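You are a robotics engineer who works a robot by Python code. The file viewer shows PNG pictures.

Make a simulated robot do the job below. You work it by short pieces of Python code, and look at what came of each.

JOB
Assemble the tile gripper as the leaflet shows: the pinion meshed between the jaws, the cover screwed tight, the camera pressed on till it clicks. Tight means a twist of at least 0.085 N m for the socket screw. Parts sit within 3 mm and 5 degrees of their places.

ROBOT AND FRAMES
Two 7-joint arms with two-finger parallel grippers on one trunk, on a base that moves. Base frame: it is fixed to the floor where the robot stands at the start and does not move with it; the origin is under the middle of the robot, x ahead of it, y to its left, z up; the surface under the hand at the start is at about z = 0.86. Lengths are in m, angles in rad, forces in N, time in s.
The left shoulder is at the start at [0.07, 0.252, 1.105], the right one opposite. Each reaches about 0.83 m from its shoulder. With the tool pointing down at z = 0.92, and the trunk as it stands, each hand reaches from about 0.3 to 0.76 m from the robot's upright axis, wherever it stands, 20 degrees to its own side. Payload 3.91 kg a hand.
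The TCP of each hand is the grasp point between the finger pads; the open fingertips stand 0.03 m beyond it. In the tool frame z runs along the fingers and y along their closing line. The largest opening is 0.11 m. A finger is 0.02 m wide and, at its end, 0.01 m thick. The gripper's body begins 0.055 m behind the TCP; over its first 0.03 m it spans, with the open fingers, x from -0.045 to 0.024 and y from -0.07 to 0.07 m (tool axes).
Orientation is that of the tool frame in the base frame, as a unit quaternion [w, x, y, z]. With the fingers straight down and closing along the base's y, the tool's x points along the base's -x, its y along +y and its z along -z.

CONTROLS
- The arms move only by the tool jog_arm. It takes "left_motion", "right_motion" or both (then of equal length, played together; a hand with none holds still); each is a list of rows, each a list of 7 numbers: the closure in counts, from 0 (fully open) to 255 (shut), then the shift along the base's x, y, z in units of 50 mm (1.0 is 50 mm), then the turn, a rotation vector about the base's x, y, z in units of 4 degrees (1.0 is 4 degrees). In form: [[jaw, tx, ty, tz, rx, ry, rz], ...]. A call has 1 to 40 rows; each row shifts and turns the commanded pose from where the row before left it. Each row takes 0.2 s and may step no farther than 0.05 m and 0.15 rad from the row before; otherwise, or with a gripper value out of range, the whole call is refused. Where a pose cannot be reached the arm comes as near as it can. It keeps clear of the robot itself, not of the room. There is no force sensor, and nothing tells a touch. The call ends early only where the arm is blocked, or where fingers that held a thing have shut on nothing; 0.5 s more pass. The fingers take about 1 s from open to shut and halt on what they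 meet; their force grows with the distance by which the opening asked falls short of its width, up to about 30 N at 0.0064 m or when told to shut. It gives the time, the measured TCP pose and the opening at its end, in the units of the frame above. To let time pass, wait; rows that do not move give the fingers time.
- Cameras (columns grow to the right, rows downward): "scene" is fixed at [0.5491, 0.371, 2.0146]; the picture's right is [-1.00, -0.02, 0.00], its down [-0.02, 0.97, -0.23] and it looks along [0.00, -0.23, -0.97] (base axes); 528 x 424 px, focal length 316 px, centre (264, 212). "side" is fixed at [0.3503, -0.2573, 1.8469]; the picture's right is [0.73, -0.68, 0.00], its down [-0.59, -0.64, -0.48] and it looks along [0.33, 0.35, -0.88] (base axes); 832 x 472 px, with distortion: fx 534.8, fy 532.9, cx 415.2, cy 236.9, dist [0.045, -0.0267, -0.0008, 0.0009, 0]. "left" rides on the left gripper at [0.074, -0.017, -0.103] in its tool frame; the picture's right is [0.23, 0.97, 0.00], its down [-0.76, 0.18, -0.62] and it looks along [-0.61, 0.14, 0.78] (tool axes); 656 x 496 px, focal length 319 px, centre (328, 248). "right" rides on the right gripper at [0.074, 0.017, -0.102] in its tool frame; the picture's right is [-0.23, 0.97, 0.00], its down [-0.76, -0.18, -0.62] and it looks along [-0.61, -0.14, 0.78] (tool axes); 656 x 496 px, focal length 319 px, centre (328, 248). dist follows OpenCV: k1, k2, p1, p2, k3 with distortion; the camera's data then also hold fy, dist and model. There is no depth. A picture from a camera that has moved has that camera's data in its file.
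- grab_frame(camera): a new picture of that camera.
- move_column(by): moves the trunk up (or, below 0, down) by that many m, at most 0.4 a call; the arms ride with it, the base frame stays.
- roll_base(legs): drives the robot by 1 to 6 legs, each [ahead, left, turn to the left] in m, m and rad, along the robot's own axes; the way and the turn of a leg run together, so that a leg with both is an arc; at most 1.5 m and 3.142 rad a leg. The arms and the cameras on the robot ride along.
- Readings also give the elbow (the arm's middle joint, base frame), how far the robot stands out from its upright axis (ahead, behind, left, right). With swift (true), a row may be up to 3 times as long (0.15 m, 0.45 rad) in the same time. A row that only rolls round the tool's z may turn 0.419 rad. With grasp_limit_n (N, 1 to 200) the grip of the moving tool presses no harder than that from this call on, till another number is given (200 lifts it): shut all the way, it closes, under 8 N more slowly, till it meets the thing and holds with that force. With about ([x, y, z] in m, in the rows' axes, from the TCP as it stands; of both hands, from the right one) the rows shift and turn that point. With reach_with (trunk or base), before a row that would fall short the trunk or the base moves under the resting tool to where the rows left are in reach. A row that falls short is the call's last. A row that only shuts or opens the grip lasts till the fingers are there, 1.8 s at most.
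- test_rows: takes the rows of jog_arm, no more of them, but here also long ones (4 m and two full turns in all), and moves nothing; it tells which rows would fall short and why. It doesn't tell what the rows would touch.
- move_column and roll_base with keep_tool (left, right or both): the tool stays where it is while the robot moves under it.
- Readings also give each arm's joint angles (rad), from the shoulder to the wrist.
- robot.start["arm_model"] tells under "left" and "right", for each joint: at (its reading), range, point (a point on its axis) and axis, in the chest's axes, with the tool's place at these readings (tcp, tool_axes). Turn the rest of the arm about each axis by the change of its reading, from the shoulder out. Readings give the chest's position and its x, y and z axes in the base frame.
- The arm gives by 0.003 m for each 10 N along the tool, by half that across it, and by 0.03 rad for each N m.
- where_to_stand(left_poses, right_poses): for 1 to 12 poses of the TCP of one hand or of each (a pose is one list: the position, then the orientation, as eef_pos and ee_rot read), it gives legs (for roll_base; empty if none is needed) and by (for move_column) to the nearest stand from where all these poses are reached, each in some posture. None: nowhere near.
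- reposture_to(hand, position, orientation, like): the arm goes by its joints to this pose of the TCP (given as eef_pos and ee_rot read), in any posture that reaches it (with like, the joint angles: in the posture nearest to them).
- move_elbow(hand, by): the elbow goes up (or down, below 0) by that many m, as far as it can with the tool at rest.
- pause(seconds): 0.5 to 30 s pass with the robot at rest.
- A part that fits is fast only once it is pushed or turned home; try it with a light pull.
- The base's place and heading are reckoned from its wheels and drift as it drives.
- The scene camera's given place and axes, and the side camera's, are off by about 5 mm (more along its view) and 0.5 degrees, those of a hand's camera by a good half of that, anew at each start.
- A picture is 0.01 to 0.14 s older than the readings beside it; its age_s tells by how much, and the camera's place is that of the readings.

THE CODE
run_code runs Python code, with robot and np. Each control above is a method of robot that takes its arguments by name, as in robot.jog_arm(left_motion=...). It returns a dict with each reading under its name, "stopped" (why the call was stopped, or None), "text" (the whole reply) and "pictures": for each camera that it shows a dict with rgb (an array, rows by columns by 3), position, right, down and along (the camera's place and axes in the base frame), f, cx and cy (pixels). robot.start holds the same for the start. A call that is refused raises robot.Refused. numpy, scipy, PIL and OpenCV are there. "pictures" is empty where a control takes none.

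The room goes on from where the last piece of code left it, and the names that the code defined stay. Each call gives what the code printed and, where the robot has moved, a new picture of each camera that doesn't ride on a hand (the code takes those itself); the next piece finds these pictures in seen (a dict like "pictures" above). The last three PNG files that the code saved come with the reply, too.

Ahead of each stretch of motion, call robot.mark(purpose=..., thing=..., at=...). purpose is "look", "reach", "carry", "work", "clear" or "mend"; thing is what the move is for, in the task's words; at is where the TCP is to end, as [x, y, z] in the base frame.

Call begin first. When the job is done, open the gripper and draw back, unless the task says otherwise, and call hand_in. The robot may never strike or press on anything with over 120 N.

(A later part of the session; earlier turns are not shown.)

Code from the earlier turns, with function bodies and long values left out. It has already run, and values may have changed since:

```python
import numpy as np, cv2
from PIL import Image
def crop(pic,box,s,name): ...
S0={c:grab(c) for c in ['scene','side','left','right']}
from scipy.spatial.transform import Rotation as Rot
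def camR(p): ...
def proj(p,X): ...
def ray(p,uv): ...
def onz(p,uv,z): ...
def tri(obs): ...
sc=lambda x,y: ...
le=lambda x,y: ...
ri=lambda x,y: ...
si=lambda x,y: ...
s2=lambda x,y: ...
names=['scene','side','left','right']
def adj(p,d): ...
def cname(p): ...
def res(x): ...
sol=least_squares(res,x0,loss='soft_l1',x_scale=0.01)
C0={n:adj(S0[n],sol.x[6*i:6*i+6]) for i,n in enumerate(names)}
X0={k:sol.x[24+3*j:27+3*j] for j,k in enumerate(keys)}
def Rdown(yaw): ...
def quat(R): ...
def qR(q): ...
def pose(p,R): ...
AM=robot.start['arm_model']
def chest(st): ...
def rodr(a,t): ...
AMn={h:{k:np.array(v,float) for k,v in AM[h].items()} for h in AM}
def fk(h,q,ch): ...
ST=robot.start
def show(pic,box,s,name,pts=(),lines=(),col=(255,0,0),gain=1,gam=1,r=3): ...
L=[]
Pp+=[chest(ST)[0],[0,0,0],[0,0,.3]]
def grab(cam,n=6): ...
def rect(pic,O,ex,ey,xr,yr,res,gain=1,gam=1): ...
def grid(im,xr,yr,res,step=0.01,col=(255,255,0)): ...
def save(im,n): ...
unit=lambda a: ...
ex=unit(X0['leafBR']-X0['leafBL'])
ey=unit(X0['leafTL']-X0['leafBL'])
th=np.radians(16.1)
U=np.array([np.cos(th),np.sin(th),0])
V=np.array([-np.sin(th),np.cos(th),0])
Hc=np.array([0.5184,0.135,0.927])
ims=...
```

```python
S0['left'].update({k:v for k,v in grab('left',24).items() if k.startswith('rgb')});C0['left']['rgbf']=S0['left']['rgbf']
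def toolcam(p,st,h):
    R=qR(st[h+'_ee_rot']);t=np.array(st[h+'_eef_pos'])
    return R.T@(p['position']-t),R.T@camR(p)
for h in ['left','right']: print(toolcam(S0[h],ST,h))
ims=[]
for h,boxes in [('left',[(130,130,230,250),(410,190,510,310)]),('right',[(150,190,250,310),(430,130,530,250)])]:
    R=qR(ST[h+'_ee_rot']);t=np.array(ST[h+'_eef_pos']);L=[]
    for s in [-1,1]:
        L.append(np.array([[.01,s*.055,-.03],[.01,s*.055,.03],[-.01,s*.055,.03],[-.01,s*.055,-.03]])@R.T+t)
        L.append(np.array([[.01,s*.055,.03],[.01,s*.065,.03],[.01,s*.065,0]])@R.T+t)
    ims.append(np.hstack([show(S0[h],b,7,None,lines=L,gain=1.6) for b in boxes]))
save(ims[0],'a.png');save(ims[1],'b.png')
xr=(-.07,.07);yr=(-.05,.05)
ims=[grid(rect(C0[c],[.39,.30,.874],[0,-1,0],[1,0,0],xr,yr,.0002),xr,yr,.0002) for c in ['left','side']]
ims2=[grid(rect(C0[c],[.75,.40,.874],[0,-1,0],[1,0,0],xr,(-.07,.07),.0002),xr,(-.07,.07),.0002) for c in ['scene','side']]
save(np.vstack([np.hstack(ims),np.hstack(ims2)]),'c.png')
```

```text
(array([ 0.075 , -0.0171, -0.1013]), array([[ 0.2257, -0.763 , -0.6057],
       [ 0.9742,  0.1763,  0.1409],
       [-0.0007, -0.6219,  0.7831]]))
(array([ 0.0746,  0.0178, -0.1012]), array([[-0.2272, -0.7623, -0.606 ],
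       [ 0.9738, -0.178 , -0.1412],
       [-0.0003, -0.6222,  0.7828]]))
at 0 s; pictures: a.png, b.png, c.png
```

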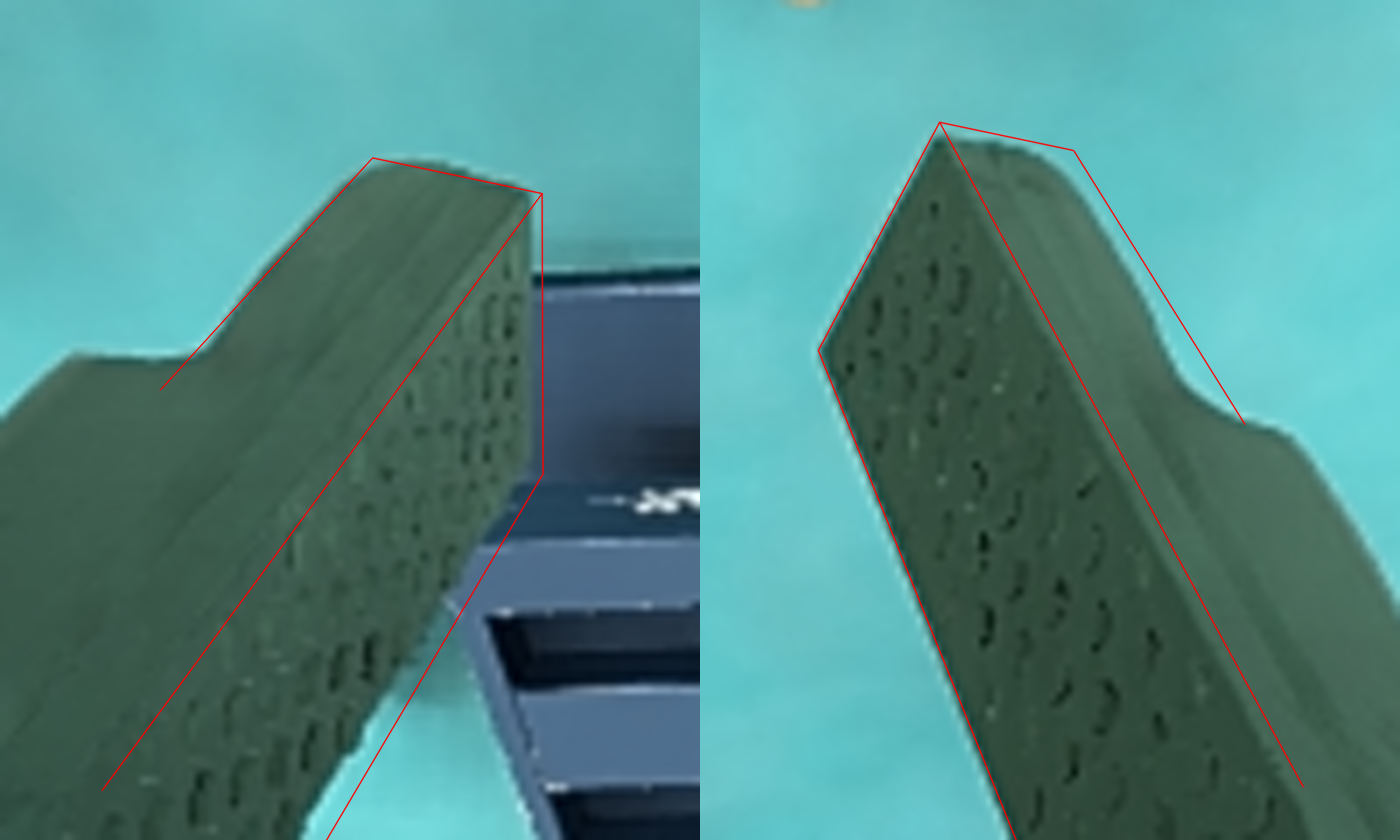

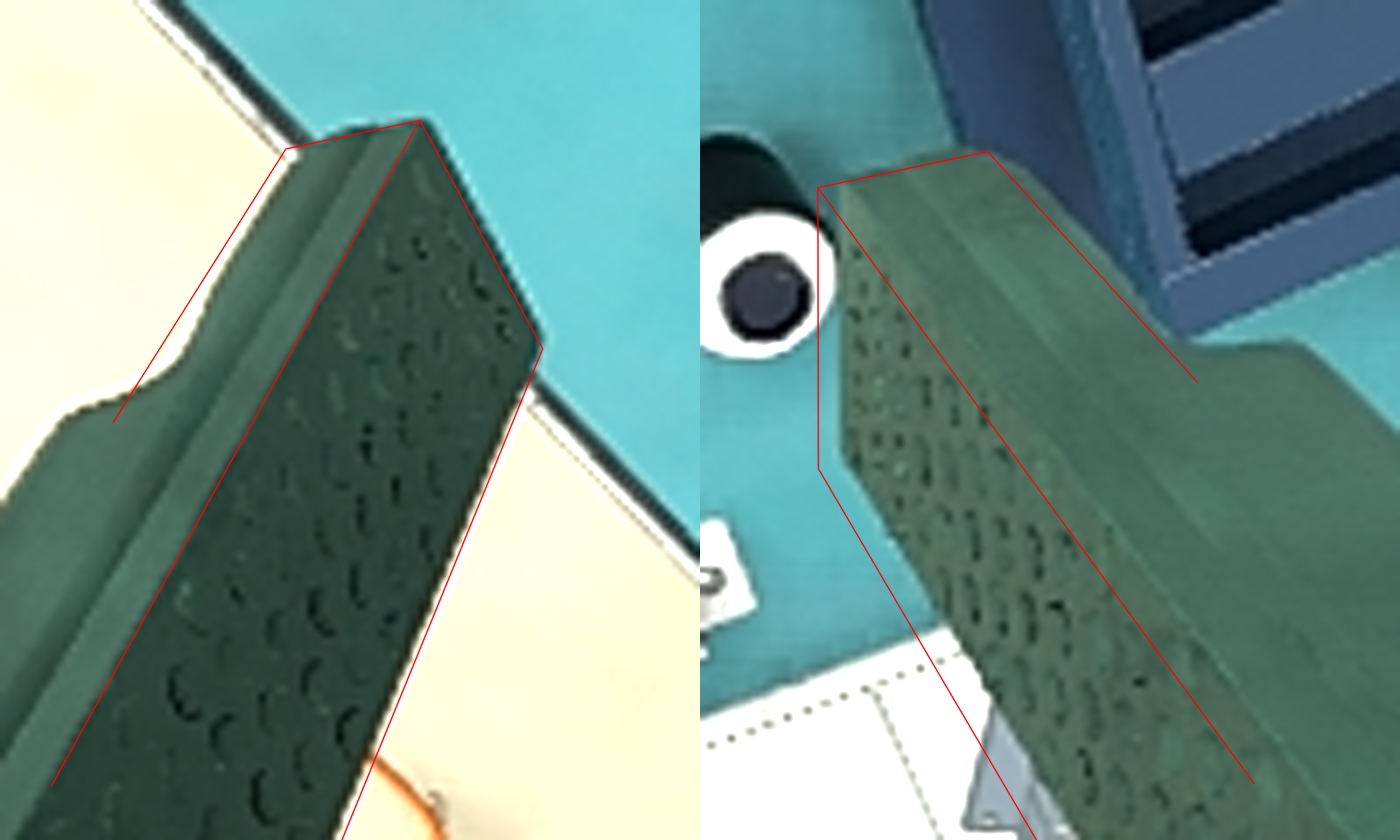

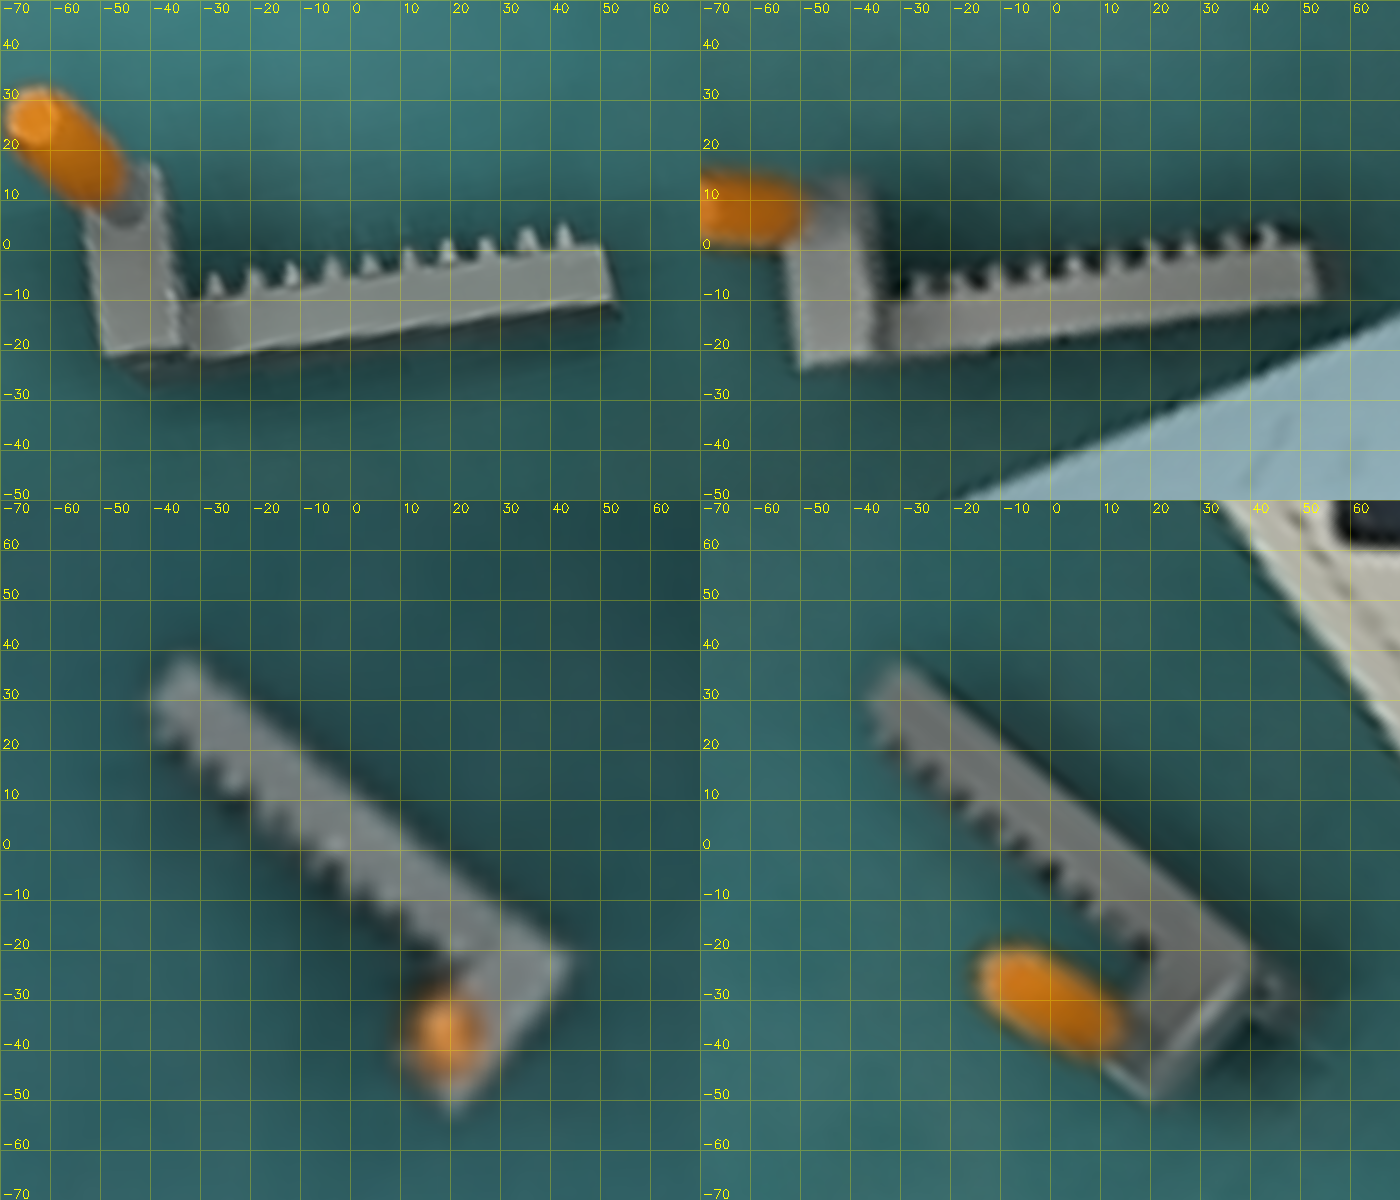

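```python
CMD={h:[np.array(ST[h+'_eef_pos']),qR(ST[h+'_ee_rot']),0] for h in ['left','right']}
cnt=lambda w:int(round(np.clip(255*(1-w/0.11),0,255)))
rv=lambda R:Rot.from_matrix(R).as_rotvec()
Rv=lambda v:Rot.from_rotvec(v).as_matrix()
Rz=lambda d:Rv([0,0,np.radians(d)])
def yawof(R): return np.degrees(np.arctan2(-R[0,1],R[1,1]))
def path(h,wps,v=0.035,w=0.12,blend=0.04,acc=0.3,n=None,start=None):
    """wps: (pos,R or None,counts or None) -> list of (pos,R,counts), one per row"""
    p0,R0,g0=start or CMD[h];Ps=[p0];Rs=[R0];Gs=[g0]
    for a in wps:
        a=list(a)+[None]*2
        Ps.append(np.array(a[0],float));Rs.append(Rs[-1] if a[1] is None else a[1]);Gs.append(Gs[-1] if a[2] is None else a[2])
    def at(s):
        i=min(int(s),len(Ps)-2);f=s-i
        return Ps[i]+f*(Ps[i+1]-Ps[i]),Rv(f*rv(Rs[i+1]@Rs[i].T))@Rs[i],Gs[i]+f*(Gs[i+1]-Gs[i])
    Ls=[max(np.linalg.norm(Ps[i+1]-Ps[i]),1e-6) for i in range(len(Ps)-1)]
    def atb(s):
        p,R,g=at(s);k=int(round(s))
        if 0<k<len(Ps)-1 and blend>0:
            a=min(.5,blend/Ls[k-1]);b=min(.5,blend/Ls[k])
            if k-a<s<k+b:
                t=(s-k+a)/a*.5 if s<k else .5+(s-k)/b*.5
                p=(1-t)**2*at(k-a)[0]+2*t*(1-t)*Ps[k]+t*t*at(k+b)[0]
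        return p,R,g
    ss=np.linspace(0,len(Ps)-1,80*(len(Ps)-1)+1);Q=[atb(s) for s in ss]
    c=np.r_[0,np.cumsum([max(np.linalg.norm(b[0]-a[0])/v,np.linalg.norm(rv(b[1]@a[1].T))/w,1e-9) for a,b in zip(Q,Q[1:])])]
    prof=lambda n:np.array([min(1,acc*(i+1),acc*(n-i)) for i in range(n)])
    if n is None:
        n=1
        while prof(n).sum()<c[-1]: n+=1
    t=np.cumsum(prof(n));t=t/t[-1]*c[-1]
    return [atb(s) for s in np.interp(t,c,ss)]
def rows(h,pl):
    p,R,g=CMD[h];out=[]
    for p1,R1,g1 in pl:
        out.append([int(round(g1))]+[float(a) for a in (p1-p)/0.05]+[float(a) for a in np.degrees(rv(R1@R.T))/4]);p,R=p1,R1
    return out
def report(h):
    p=np.array(ST[h+'_eef_pos']);R=qR(ST[h+'_ee_rot'])
    print(h,'t',ST['t'],'pos',p,'err mm',np.round((p-CMD[h][0])*1e3,1),'rot err mrad',np.round(rv(R@CMD[h][1].T)*1e3,1),'w',ST[h+'_gripper_width'],'\n  q',ST[h+'_joint angles'],'elbow',ST[h+'_elbow'],'chest',ST['chest position'],'stopped',ST['stopped'])
def run(pls,**kw):
    global ST
    ST=robot.jog_arm(**{h+'_motion':rows(h,pl) for h,pl in pls.items()},**kw)
    for h,pl in pls.items(): CMD[h]=[pl[-1][0].copy(),pl[-1][1].copy(),int(round(pl[-1][2]))];report(h)
    if ST['stopped']: print(ST['text'])
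    return ST
def go(h,wps,kw={},**k): return run({h:path(h,wps,**k)},**kw)
def test(h,wps,**k): print(robot.test_rows(**{h+'_motion':rows(h,path(h,wps,**k))})['text'])
def grip(h,c,**kw): return run({h:[(CMD[h][0],CMD[h][1],c)]},**kw)
SH={}
def shot(name,h,n=12):
    p=grab(h,n);p['st']={k:v for k,v in ST.items() if k!='pictures'};p['h']=h
    if h in CMD: p['cmd']=[np.copy(a) for a in CMD[h]]
    SH[name]=p;return p
# jaw A
yawA=7.5;pinA=np.array([0.39+0.0075,0.30+0.0445,0.874])
gA=pinA+Rz(yawA)@np.array([-0.007,0,0.0315])
wp=[(gA+[0,0,0.065],Rdown(yawA),cnt(0.04))]
test('left',wp)
robot.mark(purpose='reach',thing='first jaw',at=[float(a) for a in gA])
go('left',wp);print(ST['text'])
p=shot('A1','left');show(p,(0,0,656,400),2,'a.png')
```

```text
every row is in reach
left t 2.6 pos [0.3896 0.3417 0.9703] err mm [-1.  -1.9 -0.2] rot err mrad [-0.3  4.  -2.8] w 0.0399 
  q [2.136, 1.312, -1.436, 2.222, 1.696, -1.712, 1.047] elbow [0.184, 0.5666, 1.111] chest [0.0527, 0.0001, 1.1148] stopped None
t: 2.6
left_eef_pos: [0.3896, 0.3417, 0.9703]
left_ee_rot: [-0.002, -0.064, 0.998, 0.0]
left_gripper_width: 0.0399
left_joint angles: [2.136, 1.312, -1.436, 2.222, 1.696, -1.712, 1.047]
left_elbow: [0.184, 0.5666, 1.111]
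right_eef_pos: [0.4152, -0.1214, 1.2236]
right_ee_rot: [0.0, 0.0, 1.0, -0.001]
right_gripper_width: 0.1099
right_joint angles: [2.615, 0.482, -1.297, 1.642, -1.012, 2.011, -1.785]
right_elbow: [0.3342, -0.3809, 1.2676]
left joints allow a turn about the tool's z of: [4.014, -1.92]
trunk travel left (down, up): [-0.369, 0.145]
robot x, y, heading: [0.0017, 0.0006, 0.001]
stands out: [0.46, 0.301, 0.635, 0.453]
chest position: [0.0527, 0.0001, 1.1148]
chest axes: [[0.8711, 0.0, -0.4912], [0.0, 1.0, -0.0001], [0.4912, 0.0001, 0.8711]]
at 3 s; pictures: scene, side, a.png
```

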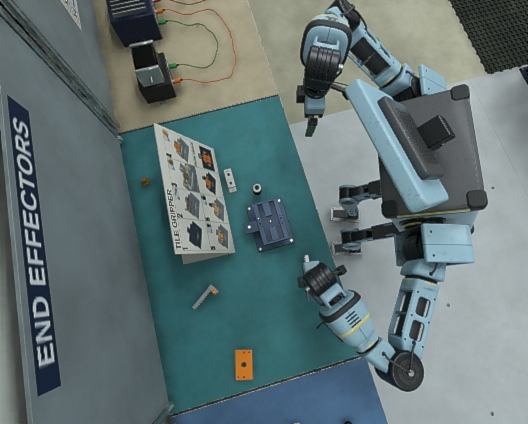

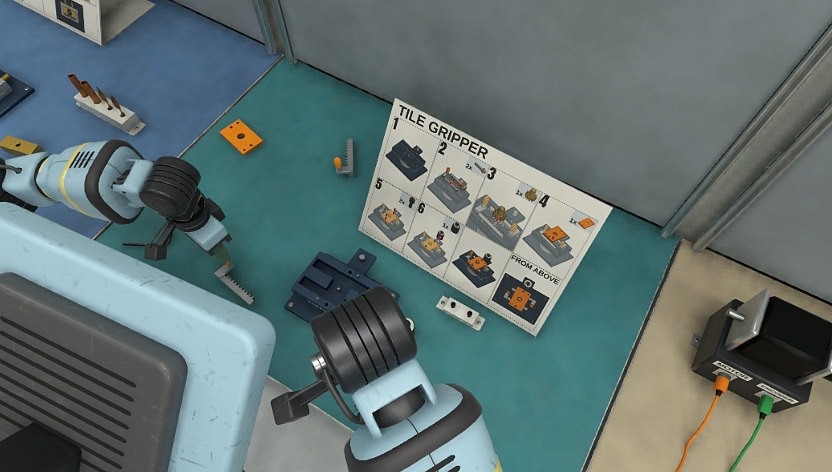

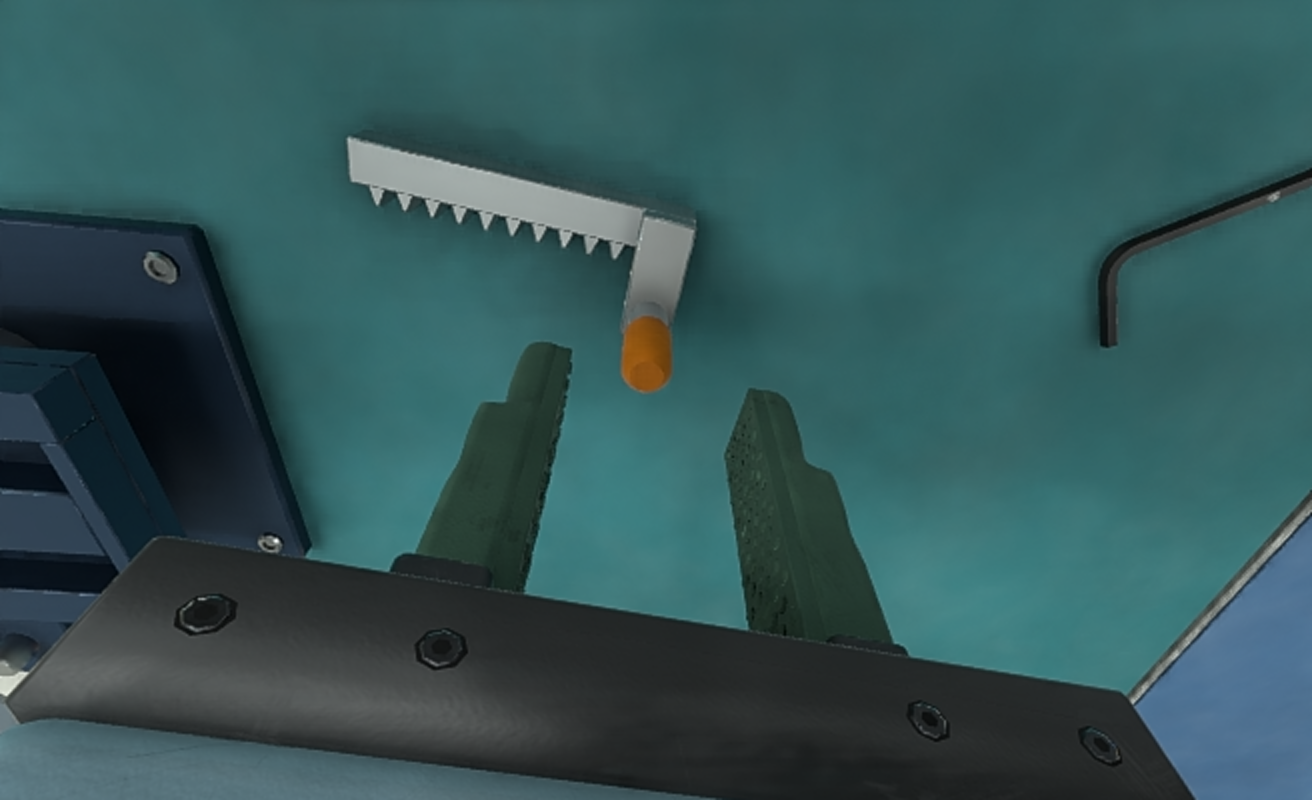

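```python
src=r'''
from scipy.ndimage import map_coordinates, gaussian_filter
class M:
    def __init__(s,c): s.c=c;s.X=[];s.T=[];s.sol=[];s.tag=[]
    def seg(s,a,b,n=8,tag='',m=0.08):
        a=np.array(a,float);b=np.array(b,float);f=np.linspace(m,1-m,n)[:,None] if n>1 else np.array([[.5]])
        s.X.append(a+f*(b-a));s.T.append(np.repeat([(b-a)/(np.linalg.norm(b-a)+1e-9)],n,0));s.tag+=[tag]*n
    def poly(s,P,n=8,tag='',closed=True):
        k=len(P);ns=n if hasattr(n,'__len__') else [n]
        for i in range(k if closed else k-1): s.seg(P[i],P[(i+1)%k],ns[i%len(ns)],tag)
    def rec(s,x0,x1,y0,y1,z,n=8,tag=''): s.poly([(x0,y0,z),(x1,y0,z),(x1,y1,z),(x0,y1,z)],n,tag)
    def circ(s,x,y,z,r,n=16,tag=''):
        a=np.arange(n)*2*np.pi/n
        s.X.append(np.c_[x+r*np.cos(a),y+r*np.sin(a),0*a+z]);s.T.append(np.c_[-np.sin(a),np.cos(a),0*a]);s.tag+=[tag]*n
    def sil(s,x,y,z0,z1,r,n=4,tag=''):
        d=s.c[:2]-[x,y];D=np.linalg.norm(d);a=np.arctan2(d[1],d[0]);b=np.arccos(min(r/D,1))
        for t in (a+b,a-b): s.seg((x+r*np.cos(t),y+r*np.sin(t),z0),(x+r*np.cos(t),y+r*np.sin(t),z1),n,tag,m=.15)
    def box(s,x0,x1,y0,y1,z0,z1):
        s.sol.append((np.r_[np.eye(3),-np.eye(3)],np.array([max(x0,x1),max(y0,y1),max(z0,z1),-min(x0,x1),-min(y0,y1),-min(z0,z1)],float)))
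    def cyl(s,x,y,z0,z1,r):
        s.sol.append((_N16,np.r_[_N16[:16,0]*x+_N16[:16,1]*y+r*.97,z1,-z0]))
_a=np.arange(16)*np.pi/8;_N16=np.r_[np.c_[np.cos(_a),np.sin(_a),0*_a],[[0,0,1],[0,0,-1]]]
def hidden(c,X,sols,eps=0.15):
    D=X-c;out=np.zeros(len(X),bool)
    for N,d in sols:
        den=D@N.T;num=(d-eps-N@c)[None,:]
        with np.errstate(all='ignore'): t=num/den
        t0=np.where(den<0,t,-np.inf).max(1);t1=np.where(den>=0,t,np.inf).min(1)
        out|=(np.maximum(t0,0)<np.minimum(t1,1))
    return out
def mk(p,R,t):
    q=dict(p);q['position']=t;q['right'],q['down'],q['along']=R.T;return q
def pose6(v): # mm and deg: x y z rx ry yaw
    return Rv([0,0,np.radians(v[5])])@Rv(np.radians([v[3],v[4],0])),np.array(v[:3],float)/1e3
def to6(R,t):
    z=R[:,2];ax=np.cross([0,0,1.],z);s=np.linalg.norm(ax);Rt=Rv(ax/s*np.arctan2(s,z[2])) if s>1e-12 else np.eye(3)
    Ry=Rt.T@R;r=np.degrees(rv(Ry.T@R))
    return np.r_[np.array(t)*1e3,r[:2],np.degrees(np.arctan2(Ry[1,0],Ry[0,0]))]
def mul(A,B): return A[0]@B[0],A[0]@B[1]+A[1]
def inv(A): return A[0].T,-A[0].T@A[1]
FLIP=(np.diag([-1.,1,-1]),np.array([0,0,0.03]))  # tip frame G in the tool frame: origin at the fingertips, z up the hand
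def toolpose(name,P):
    p=SH[name];h=p['h'];t0,R0=TC0[h];R=camR(p)@R0.T;t=p['position']-R@t0
    d=P.get('d_'+name,np.zeros(6))
    return Rv(d[3:]/1e3)@R,t+d[:3]/1e3
def tip(name,P): return mul(toolpose(name,P),FLIP)
def cam(name,P=None):
    P=P or PAR;p=SH[name];h=p['h'];e=P['he_'+h]/1e3
    if h in ('scene','side'): return adj(p,e)
    R,t=toolpose(name,P);t0,R0=TC0[h]
    return mk(p,R@R0@Rv(e[3:]),t+R@(t0+e[:3]))
def build(name,P,objs,vis=False):
    c=cam(name,P);Xs=[];Ts=[];ms=[];tags=[]
    for fn,pf,use in objs:
        if use is None and not vis: continue
        R,t=pf(name,P);m=M(R.T@(c['position']-t)*1e3);fn(m,P,name);ms.append((m,R,t))
        if use is None or not m.X: continue
        k=np.array([use(g) for g in m.tag]) if callable(use) else np.ones(len(m.tag),bool)
        Xs.append((np.concatenate(m.X)[k]/1e3)@R.T+t)
        if vis: Ts.append(np.concatenate(m.T)[k]@R.T);tags+=[fn.__name__+':'+g for g,kk in zip(m.tag,k) if kk]
    X=np.concatenate(Xs);uv=proj(c,X)
    if not vis: return uv
    T=np.concatenate(Ts);tg=proj(c,X+T*1e-4)-uv;tg/=np.linalg.norm(tg,axis=1)[:,None]+1e-12
    H,W=c['rgb'].shape[:2]
    ok=(uv[:,0]>4)&(uv[:,0]<W-4)&(uv[:,1]>4)&(uv[:,1]<H-4)&((X-c['position'])@c['along']>0.02)
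    for m,R,t in ms: ok&=~hidden(m.c,(X-t)@R*1e3,m.sol)
    if SH[name]['h'] in BODY: ok&=uv[:,1]<np.interp(uv[:,0],*BODY[SH[name]['h']])-5
    for x0,y0,x1,y1 in SH[name].get('mask',[]): ok&=~((uv[:,0]>x0)&(uv[:,0]<x1)&(uv[:,1]>y0)&(uv[:,1]<y1))
    return uv,tg,ok,np.array(tags)
BODY={'left':([0,78,562,615,656],[345,268,346,430,470]),'right':([0,35,85,575,656],[470,425,338,264,352])}
def measure(name,P,objs,rng=3.,thr=3.):
    uv,tg,ok,tags=build(name,P,objs,True);n=np.c_[-tg[:,1],tg[:,0]];p=SH[name]
    if 'sm' not in p: p['sm']=gaussian_filter(p.get('rgbf',p['rgb']).astype(np.float32),(.6,.6,0))
    s=np.arange(-rng-.5,rng+.51,.25);pr=0
    for o in (-1,-.33,.33,1):
        G=(uv[:,None,:]+s[None,:,None]*n[:,None,:]+o*tg[:,None,:]-.5).astype(np.float32)
        pr=pr+cv2.remap(p['sm'],G[...,0],G[...,1],cv2.INTER_CUBIC)/4
    g=np.linalg.norm(pr[:,4:]-pr[:,:-4],axis=2);s=s[2:-2]
    pk=np.zeros_like(g,bool);pk[:,1:-1]=(g[:,1:-1]>=g[:,:-2])&(g[:,1:-1]>g[:,2:])
    sc_=g*pk*np.exp(-.5*(s/rng*1.3)**2);k=sc_.argmax(1);i=np.arange(len(k));ok&=(sc_.max(1)>0)&(g[i,k]>thr)
    k=k.clip(1,len(s)-2);a,b,c=g[i,k-1],g[i,k],g[i,k+1]
    off=s[k]+.25*np.clip(.5*(a-c)/(a-2*b+c-1e-9),-1,1)
    return dict(ok=ok,n=n,m=uv+off[:,None]*n,off=off,g=b,tags=tags,uv=uv)
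def fit(views,free,rngs=(4,2.5,1.5),extra=None,sig=.35,quiet=False,thr=3.):
    """views {name:objs}; free {key:sigma (array or scalar; 0 = fixed)}; the prior is PRI[key] or the present value"""
    idx=[];sg=[];mu=[]
    for k,s in free.items():
        v=np.atleast_1d(PAR[k]);s=np.broadcast_to(np.array(s,float),v.shape);pm=np.atleast_1d(PRI.get(k,v))
        for j in range(len(v)):
            if s[j]>0: idx.append((k,j));sg.append(s[j]);mu.append(pm[j])
    sg=np.array(sg);mu=np.array(mu,float)
    def setp(x):
        P=dict(PAR)
        for k in free: P[k]=np.array(PAR[k],float) if np.ndim(PAR[k]) else PAR[k]
        for (k,j),a in zip(idx,x):
            if np.ndim(P[k]): P[k][j]=a
            else: P[k]=float(a)
        return P
    x=np.array([np.atleast_1d(PAR[k])[j] for k,j in idx],float)
    for rng in rngs:
        ms={n:measure(n,setp(x),o,rng,thr) for n,o in views.items()}
        def rv_(n,P): m=ms[n];return (((build(n,P,views[n])-m['m'])*m['n']).sum(1))[m['ok']]
        def ex_(P): return np.array(extra(P),float) if extra else np.zeros(0)
        P=setp(x);r0={n:rv_(n,P) for n in views};e0=ex_(P);r=np.concatenate(list(r0.values()));J=[];Je=[]
        for j,(k,_) in enumerate(idx):
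            y=x.copy();y[j]+=1e-3;P=setp(y)
            J.append(np.concatenate([(rv_(n,P)-r0[n])/1e-3 if not(k.startswith('d_') and k!='d_'+n) else 0*r0[n] for n in views]));Je.append((ex_(P)-e0)/1e-3)
        J=np.array(J).T;Je=np.array(Je).T;dx=0*x
        for it in range(15):
            sc=max(rng*0.7**it,sig*(1+.3*(rng-1.5)));rr=r+J@dx;w=1/(1+(rr/sc)**2)/sig**2*0.35
            A=J.T@(J*w[:,None])+np.diag(1/sg**2)+Je.T@Je
            dx=-np.linalg.solve(A,J.T@(w*r)+(x-mu)/sg**2+Je.T@e0)
        x=x+dx
    PAR.update(setp(x));sd=np.sqrt(np.diag(np.linalg.inv(A)))
    if not quiet:
        for n in views: rr=rv_(n,PAR);print(n,'n',len(rr),'med|r| %.2f'%np.median(np.abs(rr)),end='; ')
        print()
        for k in free: print('  ',k,np.round(PAR[k],2),'+-',np.round([s for (kk,j),s in zip(idx,sd) if kk==k],2),end='\n' if np.ndim(PAR[k]) else ';')
        print()
def overlay(name,objs,box=None,s=4,fn=None,gain=1,gam=.7,pad=15):
    uv,tg,ok,tags=build(name,PAR,objs,True);H,W=SH[name]['rgb'].shape[:2]
    if box is None: box=np.r_[uv[ok].min(0)-pad,uv[ok].max(0)+pad]
    box=np.clip(np.array(box).astype(int),0,[W,H,W,H])
    if s is None: s=min(1500/(box[2]-box[0]),1100/(box[3]-box[1]));s=max(int(s),1)
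    c=show(SH[name],box,s,None,gain=gain,gam=gam)
    for u,t in zip(uv[ok],tg[ok]):
        a=(((u-box[:2])*s-.5-t*3)*16).astype(int);b=(((u-box[:2])*s-.5+t*3)*16).astype(int)
        cv2.line(c,(int(a[0]),int(a[1])),(int(b[0]),int(b[1])),(255,0,0),1,cv2.LINE_AA,4)
    if fn: save(c,fn)
    return c
def housing(m,P,name):
    ox,oy,px,py,bx,by,d,hh=[P[k] for k in 'ox oy px py bx by dep hh'.split()]
    m.rec(-ox,ox,-oy,oy,0,(40,24),'out');m.rec(-ox,ox,-oy,oy,-hh,(20,12),'low')
    for s in (1,-1):
        m.seg((-px,s*py,0),(px,s*py,0),40,'pocket',.02);m.seg((-px,s*py,-d),(px,s*py,-d),20,'floor')
        m.box(-ox,ox,s*py,s*oy,-hh,0);m.box(s*px,s*ox,-oy,oy,-hh,0);m.box(s*bx,s*ox,-by,by,-hh,0)
        m.seg((s*bx,-by,0),(s*bx,by,0),8,'block');m.seg((s*bx,-by,-d),(s*bx,by,-d),5,'floor')
        for t in (1,-1):
            m.seg((s*px,t*by,0),(s*px,t*py,0),6,'pocket',.15);m.seg((s*bx,t*by,0),(s*px,t*by,0),14,'block');m.seg((s*bx,t*by,-d),(s*px,t*by,-d),8,'floor')
            m.circ(s*P['boltx'],t*P['bolty'],P['boltz'],P['boltr'],10,'bolt')
        m.circ(0,s*P['hy'],0,P['hr'],14,'hole')
        m.circ(s*P['pinx'],s*P['hy'],P['pinh'],P['pinr'],8,'pintop');m.sil(s*P['pinx'],s*P['hy'],0,P['pinh'],P['pinr'],2,'pin');m.cyl(s*P['pinx'],s*P['hy'],0,P['pinh'],P['pinr'])
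    m.box(-ox,ox,-oy,oy,-hh,-d)
    m.circ(0,0,P['axz'],P['axr'],10,'axtop');m.sil(0,0,-d,P['axz'],P['axr'],4,'axle');m.cyl(0,0,-d,P['axz'],P['axr'])
    m.circ(0,P['sty'],P['stz'],P['str'],14,'studtop');m.sil(0,P['sty'],P['tabz'],P['stz'],P['str'],4,'stud');m.cyl(0,P['sty'],P['tabz'],P['stz'],P['str'])
    m.poly([(-P['tabx'],oy,P['tabz']),(-P['tabx'],P['taby'],P['tabz']),(P['tabx'],P['taby'],P['tabz']),(P['tabx'],oy,P['tabz'])],10,'tab',False);m.box(-P['tabx'],P['tabx'],0,P['taby'],P['tabz']-6,P['tabz'])
    m.rec(-P['plx'],P['plx'],-P['ply'],P['ply'],P['plz'],(24,20),'plate')
def jaw(m,P,name):
    aw,L,yb,yr,ya,ah,rh=[P[k] for k in 'aw jL jyb jyr jya jah jrh'.split()]
    m.seg((aw,yb,0),(L,yb,0),30,'back',.03);m.seg((L,yb,0),(L,yr,0),7,'end',.15);m.seg((-aw,yb,-rh),(L,yb,-rh),16,'bot');m.seg((L,yb,-rh),(L,yr,-rh),4,'bot');m.seg((-aw,yb,-rh),(-aw,yr,-rh),4,'bot')
    m.seg((L,yb,-rh),(L,yb,0),3,'vert',.25);m.seg((-aw,yb,-rh),(-aw,yb,0),3,'vert',.25)
    m.box(-aw,L,yb,yr,-rh,0);m.box(-aw,aw,yb,ya,0,ah);m.rec(-aw,aw,yb,ya,ah,(6,14),'arm')
    for i in range(10):
        x=P['jt0']+i*P['pitch']
        for s in (1,-1): m.seg((x+s*P['jtw'],yr,0),(x+s*P['jtt'],yr+5.4,0),2,'tooth',.35)
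        m.seg((x+3.4,yr,0),(x+4.45,yr,0),1,'root')
    m.sil(0,0,P['jp0'],P['jp1'],P['jpr'],8,'pin');m.circ(0,0,P['jph'],P['jpt'],14,'pintop');m.cyl(0,0,ah,P['jp1'],P['jpr'])
def fingers(m,P,name):
    h=SH[name]['h'];w=SH[name]['st'][h+'_gripper_width']*500+P['fdw'];fx=P['fx'];o=P.get('fo_'+name,0)
    for s in (1,-1):
        y=s*w+o
        m.box(-fx,fx,y,y+s*10.5,0,90);m.box(-fx-.5,fx+.5,y+s*3,y+s*17,24,90)
        m.seg((-fx,y,0),(fx,y,0),10,'tip',.12);m.seg((fx,y,1),(fx,y,45),14,'far');m.seg((-fx,y,1),(-fx,y,45),14,'near');m.seg((-fx,y,0),(-fx,y+s*3,0),3,'end',.3)
W=lambda k:(lambda name,P:pose6(P[k]))
INH=lambda k:(lambda name,P:mul(tip(name,P),pose6(P[k])))
FING=(fingers,tip,True);FOCC=(fingers,tip,None)
'''
exec(src)
TC0={h:toolcam(S0[h],robot.start,h) for h in ['left','right']}
print(toolcam(SH['A1'],ST,'left'))
for h in names:
    SH['0'+h]=dict(S0[h]);SH['0'+h].update(h=h,st=robot.start)
PAR=dict(ox=76.,oy=46.,px=70.,py=30.6,bx=20.,by=12.,dep=14.,hh=24.,boltx=79.,bolty=59.,boltz=-57.5,boltr=4.5,hy=38.,hr=3.,pinx=19.,pinh=5.,pinr=2.,axz=-2.5,axr=2.5,sty=78.,stz=-3.,str=5.5,tabx=20.,taby=98.,tabz=-15.,plx=89.,ply=69.,plz=-60.,
 aw=7.5,jL=91.5,jyb=-29.8,jyr=-18.3,jya=6.5,jah=7.,jrh=13.,jt0=13.5,pitch=7.854,jtw=2.6,jtt=.6,jp0=16.,jp1=38.,jpr=7.3,jph=43.,jpt=5.,fdw=0.3,fx=9.7,
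 H=np.array([519,135.2,927,0,0,16.1-90]),JA=np.array([397.5,344.5,874,0,0,-82.5]),
 he_left=np.zeros(6),he_right=np.zeros(6),he_scene=sol.x[:6]*1e3,he_side=sol.x[6:12]*1e3)
PAR['he_left'][3:]=sol.x[15:18]*1e3;PAR['he_right'][3:]=sol.x[21:24]*1e3
PRI={'he_'+h:np.zeros(6) for h in names}
HO=(housing,W('H'),True);JA=(jaw,W('JA'),True)
overlay('A1',[HO,JA,FING],(0,50,460,350),3,'a.png')
overlay('0right',[HO,FING],(430,0,656,200),6,'b.png')
shot('side1','side');overlay('side1',[HO],(270,235,470,350),7,'c.png')
```

```text
(array([ 0.072 , -0.0169, -0.1027]), array([[ 0.2283, -0.7617, -0.6064],
       [ 0.9736,  0.1781,  0.1428],
       [-0.0008, -0.623 ,  0.7822]]))
at 3 s; pictures: a.png, b.png, c.png
```

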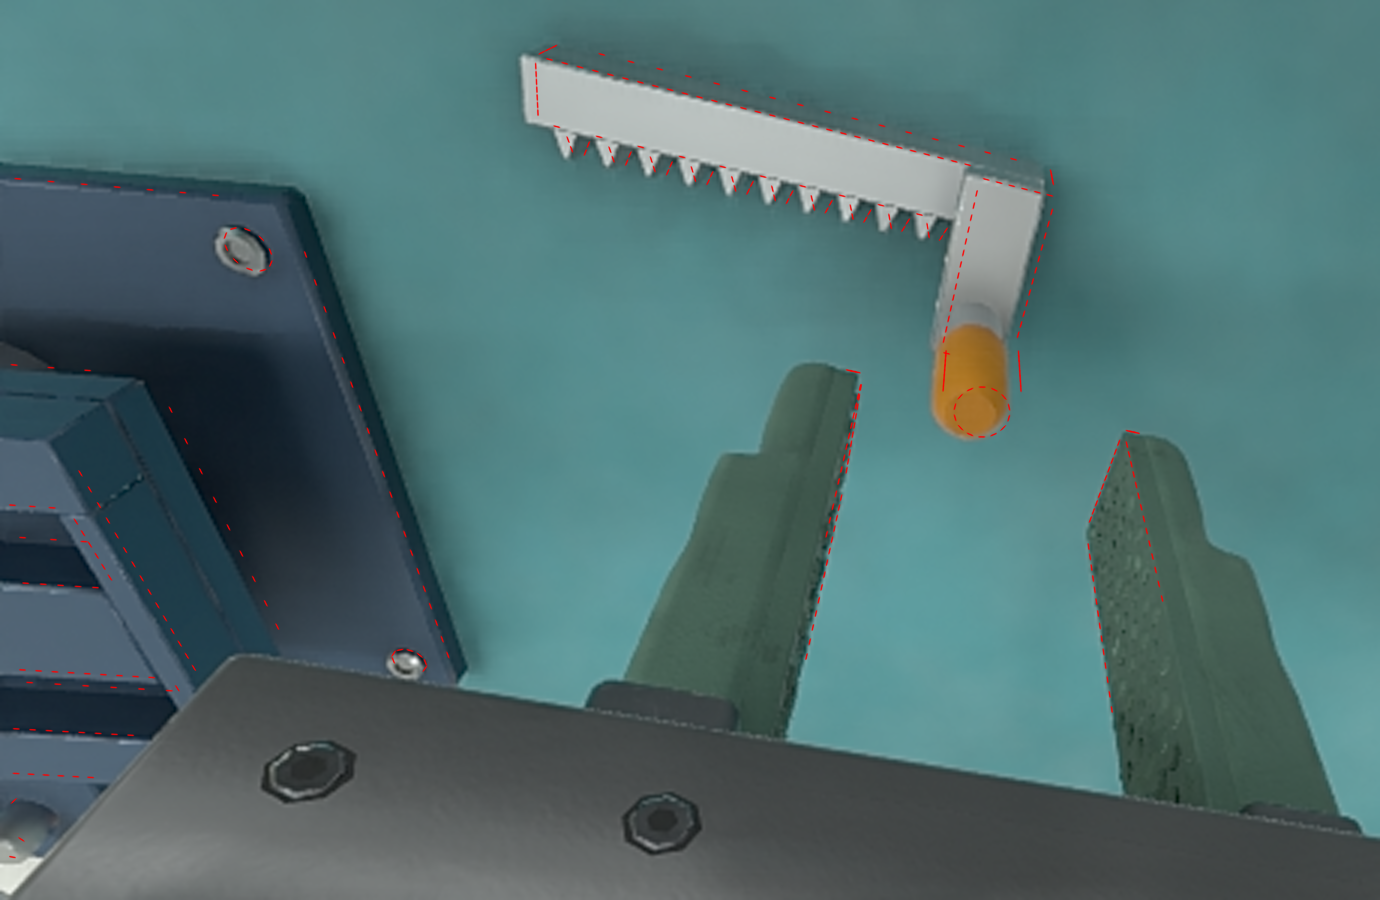

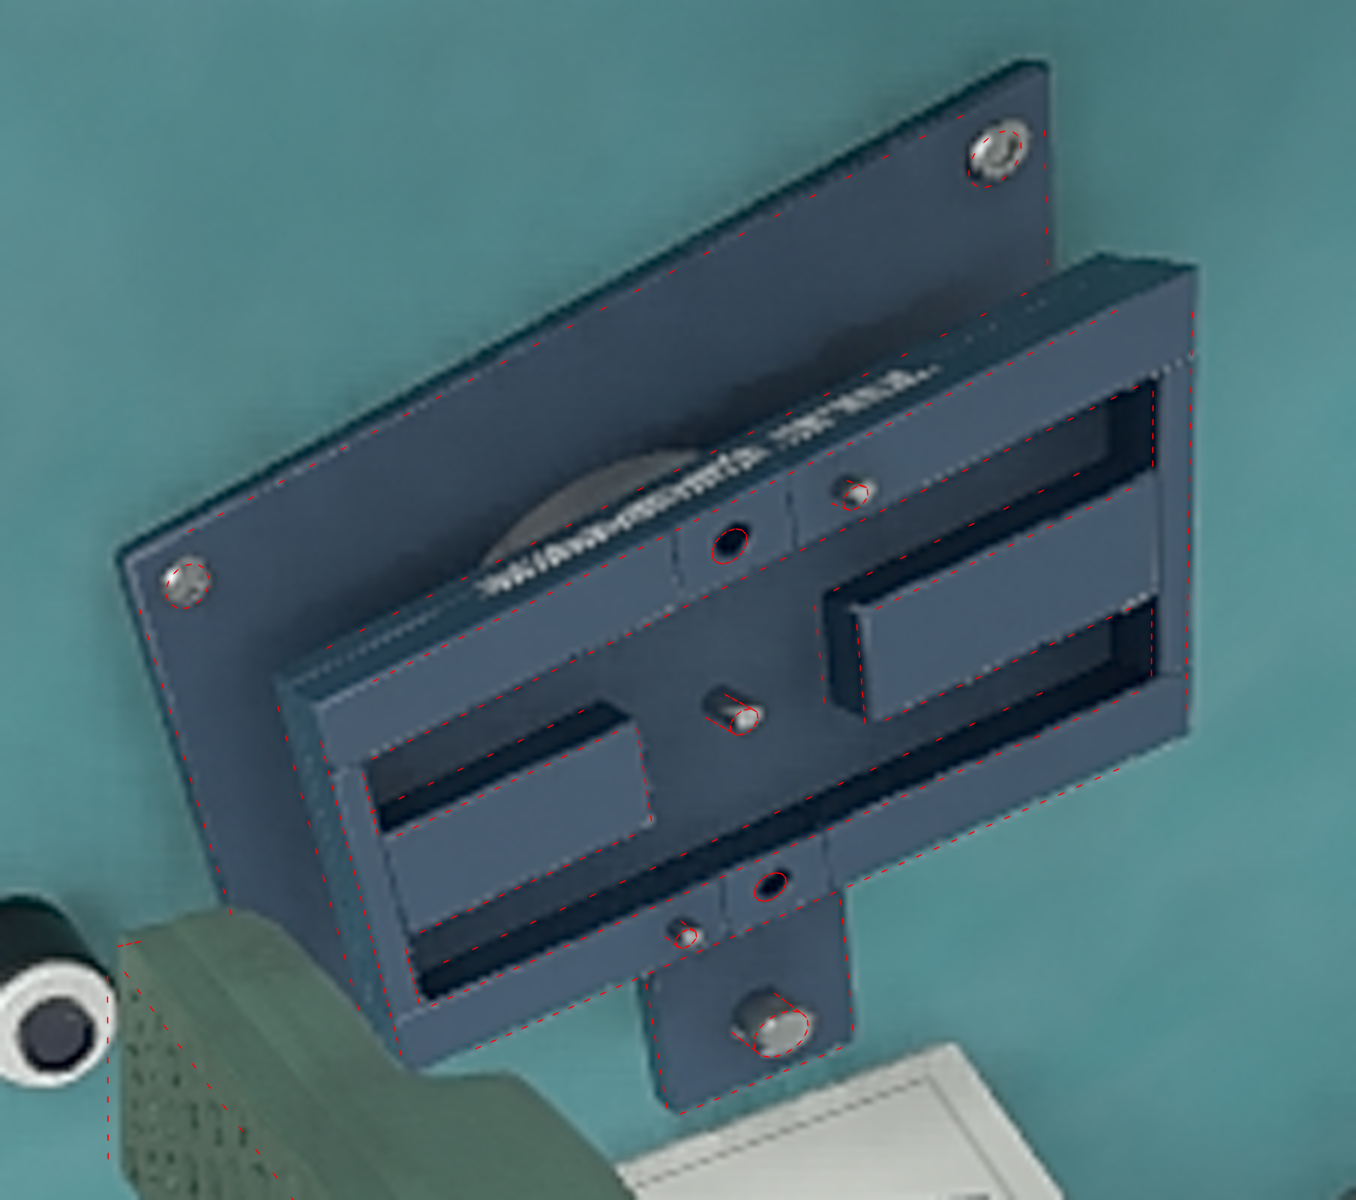

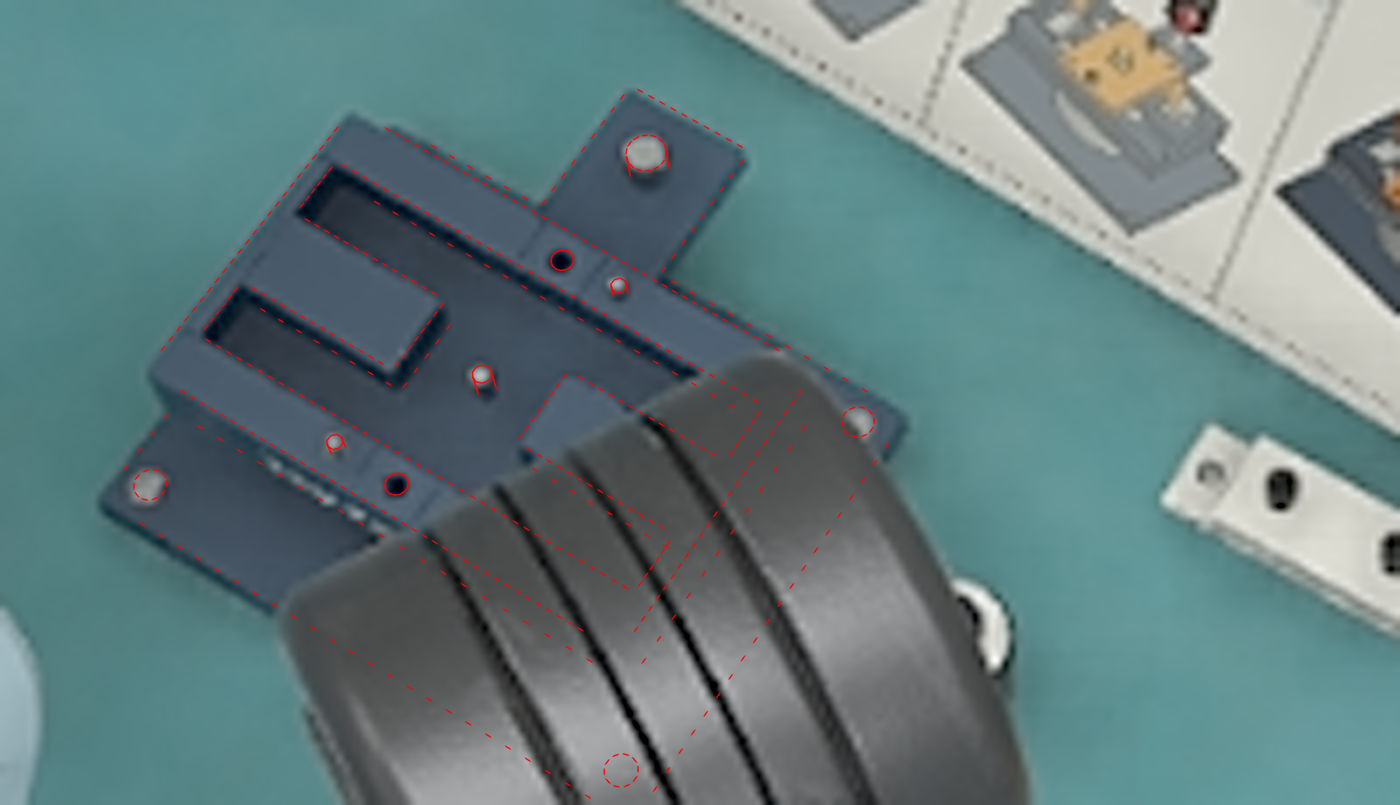

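```python
def orth(R): u,s,vt=np.linalg.svd(R);return u@vt
Mi=np.diag([1,-1,1.]);Mc=np.diag([-1,1,1.])
Rl=orth(toolcam(SH['A1'],ST,'left')[1]+toolcam(S0['left'],robot.start,'left')[1]+Mi@toolcam(S0['right'],robot.start,'right')[1]@Mc)
TC0={'left':(np.array([.074,-.0172,-.1025]),Rl),'right':(np.array([.074,.0172,-.1025]),Mi@Rl@Mc)}
def sources(name):
    p=SH[name];h=p['h'];t0,R0=TC0[h];st=p['st'];R=camR(p)@R0.T
    f=fk(h,st[h+'_joint angles'],chest(st))
    return [(R,p['position']-R@t0),(qR(st[h+'_ee_rot']),np.array(st[h+'_eef_pos'])),(orth(f[1]),f[0])]
def cmp(name):
    s=sources(name)
    if 'cmd' in SH[name]: s.append((SH[name]['cmd'][1],SH[name]['cmd'][0]))
    s.append(toolpose(name,PAR))
    for n,(R,t) in zip(['cam','tcp','fk','cmd/fit','fit'],s): print(name,n,np.round(t*1e3,1),np.round(rv(R@s[-1][0].T)*1e3,1))
def toolpose(name,P):
    p=SH[name]
    if 'tp' not in p:
        s=sources(name);p['tp']=orth(sum(a[0] for a in s)),sum(a[1] for a in s)/3
    R,t=p['tp'];d=P.get('d_'+name,np.zeros(6))
    return Rv(d[3:]/1e3)@R,t+d[:3]/1e3
shot('r1','right')
for n in ['0left','A1','0right','r1']: cmp(n)
print([robot.grab_frame(camera='left')['pictures']['left']['position'] for i in range(3)])
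SH['side1']['mask']=[(312,305,430,400),(345,283,430,400)]
SH['0scene']['mask']=[]
PAR.update(dep=12.5,hh=21.,bx=20.4,oy=45.7,plx=90.,ply=70.,boltx=80,bolty=60,hr=2.7,jrh=12.,jpr=7.,jpt=4.3)
PAR['JA'][1]-=2.3
DS=np.array([.6,.6,.6,1.5,1.5,1.5]);HES=np.array([2,2,3,5,5,5.])
for n in ['0left','A1','0right']: PAR['d_'+n]=np.zeros(6);PRI['d_'+n]=np.zeros(6)
FING=(fingers,tip,lambda g:g in('tip','end','far'))
views={'0left':[HO,JA,FING],'A1':[HO,JA,FING],'0right':[HO,FING],'side1':[HO],'0scene':[HO,JA]}
free={'H':[5,5,5,0,0,2],'JA':[5,5,5,0,0,2],'he_left':HES,'he_right':HES,'he_side':HES*2,'he_scene':HES*2,'d_0left':DS,'d_A1':DS,'d_0right':DS}
import time;t=time.time()
fit(views,free,(4,3),quiet=True)
hd='ox oy px py bx by dep hh boltx bolty boltz boltr hy hr pinx pinh pinr axz axr sty stz str tabx taby tabz plx ply plz'.split()
jd='aw jL jyb jyr jya jah jrh jt0 jtw jtt jpr jph jpt'.split()
free.update({k:1. for k in hd+jd});free.update(fdw=.4,fx=.3)
fit(views,free,(2.5,2,1.5,1.5));print(time.time()-t)
overlay('A1',[HO,JA,FING],(0,50,460,350),3,'a.png')
overlay('0left',[HO,JA,FING],(150,130,470,330),5,'b.png')
```

```text
0left cam [ 310.7  192.3 1189. ] [-0.4 -0.1 -1.3]
0left tcp [ 311.7  192.3 1190.2] [-0.6 -0.7  0.1]
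0left fk [ 311.2  192.1 1190.3] [1.  0.8 1.1]
0left cmd/fit [ 311.2  192.2 1189.8] [0. 0. 0.]
A1 cam [391.6 342.4 970.6] [ 0.1 -0.1  1.1]
A1 tcp [389.6 341.7 970.3] [-0.6  0.5 -0.2]
A1 fk [391.  342.9 970.9] [ 0.5 -0.5 -0.9]
A1 cmd/fit [390.6 343.6 970.5] [-0.3 -3.5  2.7]
A1 fit [390.7 342.4 970.6] [0. 0. 0.]
0right cam [ 414.7 -120.8 1222.2] [-0.1  0.3  0.2]
0right tcp [ 415.3 -121.5 1223.5] [-0.8  0.3  0.4]
0right fk [ 414.7 -121.2 1223.6] [ 0.8 -0.5 -0.5]
0right cmd/fit [ 414.9 -121.2 1223.1] [0. 0. 0.]
r1 cam [ 414.6 -120.8 1222.2] [0.1 0.  0.1]
r1 tcp [ 415.2 -121.4 1223.6] [-0.8  0.2  0.4]
r1 fk [ 414.7 -121.1 1223.3] [ 0.7 -0.3 -0.5]
r1 cmd/fit [ 415.3 -121.5 1223.5] [-0.8  0.2  0.4]
r1 fit [ 414.8 -121.1 1223. ] [0. 0. 0.]
[array([0.3208, 0.3158, 1.0733]), array([0.3208, 0.3158, 1.0733]), array([0.3208, 0.3158, 1.0733])]
0left n 781 med|r| 0.16; A1 n 317 med|r| 0.14; 0right n 599 med|r| 0.13; side1 n 354 med|r| 0.11; 0scene n 752 med|r| 0.24; 
   H [516.87 134.49 927.27   0.     0.   -73.74] +- [0.63 0.45 0.7  0.08]
   JA [395.63 342.24 872.3    0.     0.   -81.96] +- [0.57 0.51 0.7  0.13]
   he_left [ 0.83  0.28  1.18  1.47  1.26 -7.36] +- [0.26 0.25 0.32 1.82 1.55 1.03]
   he_right [-0.99 -0.07  0.69  6.85 -2.77  0.07] +- [0.29 0.3  0.3  2.08 1.9  1.01]
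   he_side [-0.25  0.06  2.27  2.21 -1.15 -3.48] +- [3.06 3.03 2.17 2.96 3.03 2.39]
   he_scene [-0.98  0.44 -3.79  6.56 13.27  7.44] +- [3.32 3.31 1.89 2.94 2.96 1.94]
   d_0left [-0.02 -0.37  0.11 -1.54  0.03 -0.68] +- [0.45 0.48 0.45 1.2  1.28 1.09]
   d_A1 [-0.1   0.15  0.06  0.21 -0.05  0.33] +- [0.46 0.46 0.47 1.31 1.28 1.16]
   d_0right [ 0.1   0.18 -0.17  0.06  0.67  0.01] +- [0.51 0.52 0.52 1.29 1.41 1.28]
   ox 75.94 +- [0.12];   oy 45.81 +- [0.11];   px 70.07 +- [0.13];   py 30.4 +- [0.08];   bx 20.27 +- [0.12];   by 12.27 +- [0.07];   dep 13.37 +- [0.16];   hh 18.14 +- [0.37];   boltx 79.28 +- [0.19];   bolty 59.05 +- [0.17];   boltz -57.3 +- [0.24];   boltr 4.67 +- [0.1];   hy 38.04 +- [0.13];   hr 2.78 +- [0.1];   pinx 19.03 +- [0.17];   pinh 6.12 +- [0.29];   pinr 1.71 +- [0.12];   axz -2.21 +- [0.34];   axr 2.15 +- [0.14];   sty 78.13 +- [0.29];   stz -2.55 +- [0.33];   str 5.06 +- [0.13];   tabx 20.19 +- [0.21];   taby 98.3 +- [0.4];   tabz -15.83 +- [0.47];   plx 90.36 +- [0.2];   ply 69.68 +- [0.18];   plz -60.53 +- [0.26];   aw 8.02 +- [0.08];   jL 91.71 +- [0.22];   jyb -30.05 +- [0.27];   jyr -18.72 +- [0.28];   jya 6.56 +- [0.4];   jah 6.76 +- [0.44];   jrh 11.83 +- [0.48];   jt0 13.71 +- [0.13];   jtw 2.32 +- [0.19];   jtt 0.21 +- [0.2];   jpr 7.0 +- [0.08];   jph 45.38 +- [0.51];   jpt 4.6 +- [0.11];   fdw 0.41 +- [0.08];   fx 9.62 +- [0.06];
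5.437426805496216
at 3 s; pictures: a.png, b.png
```

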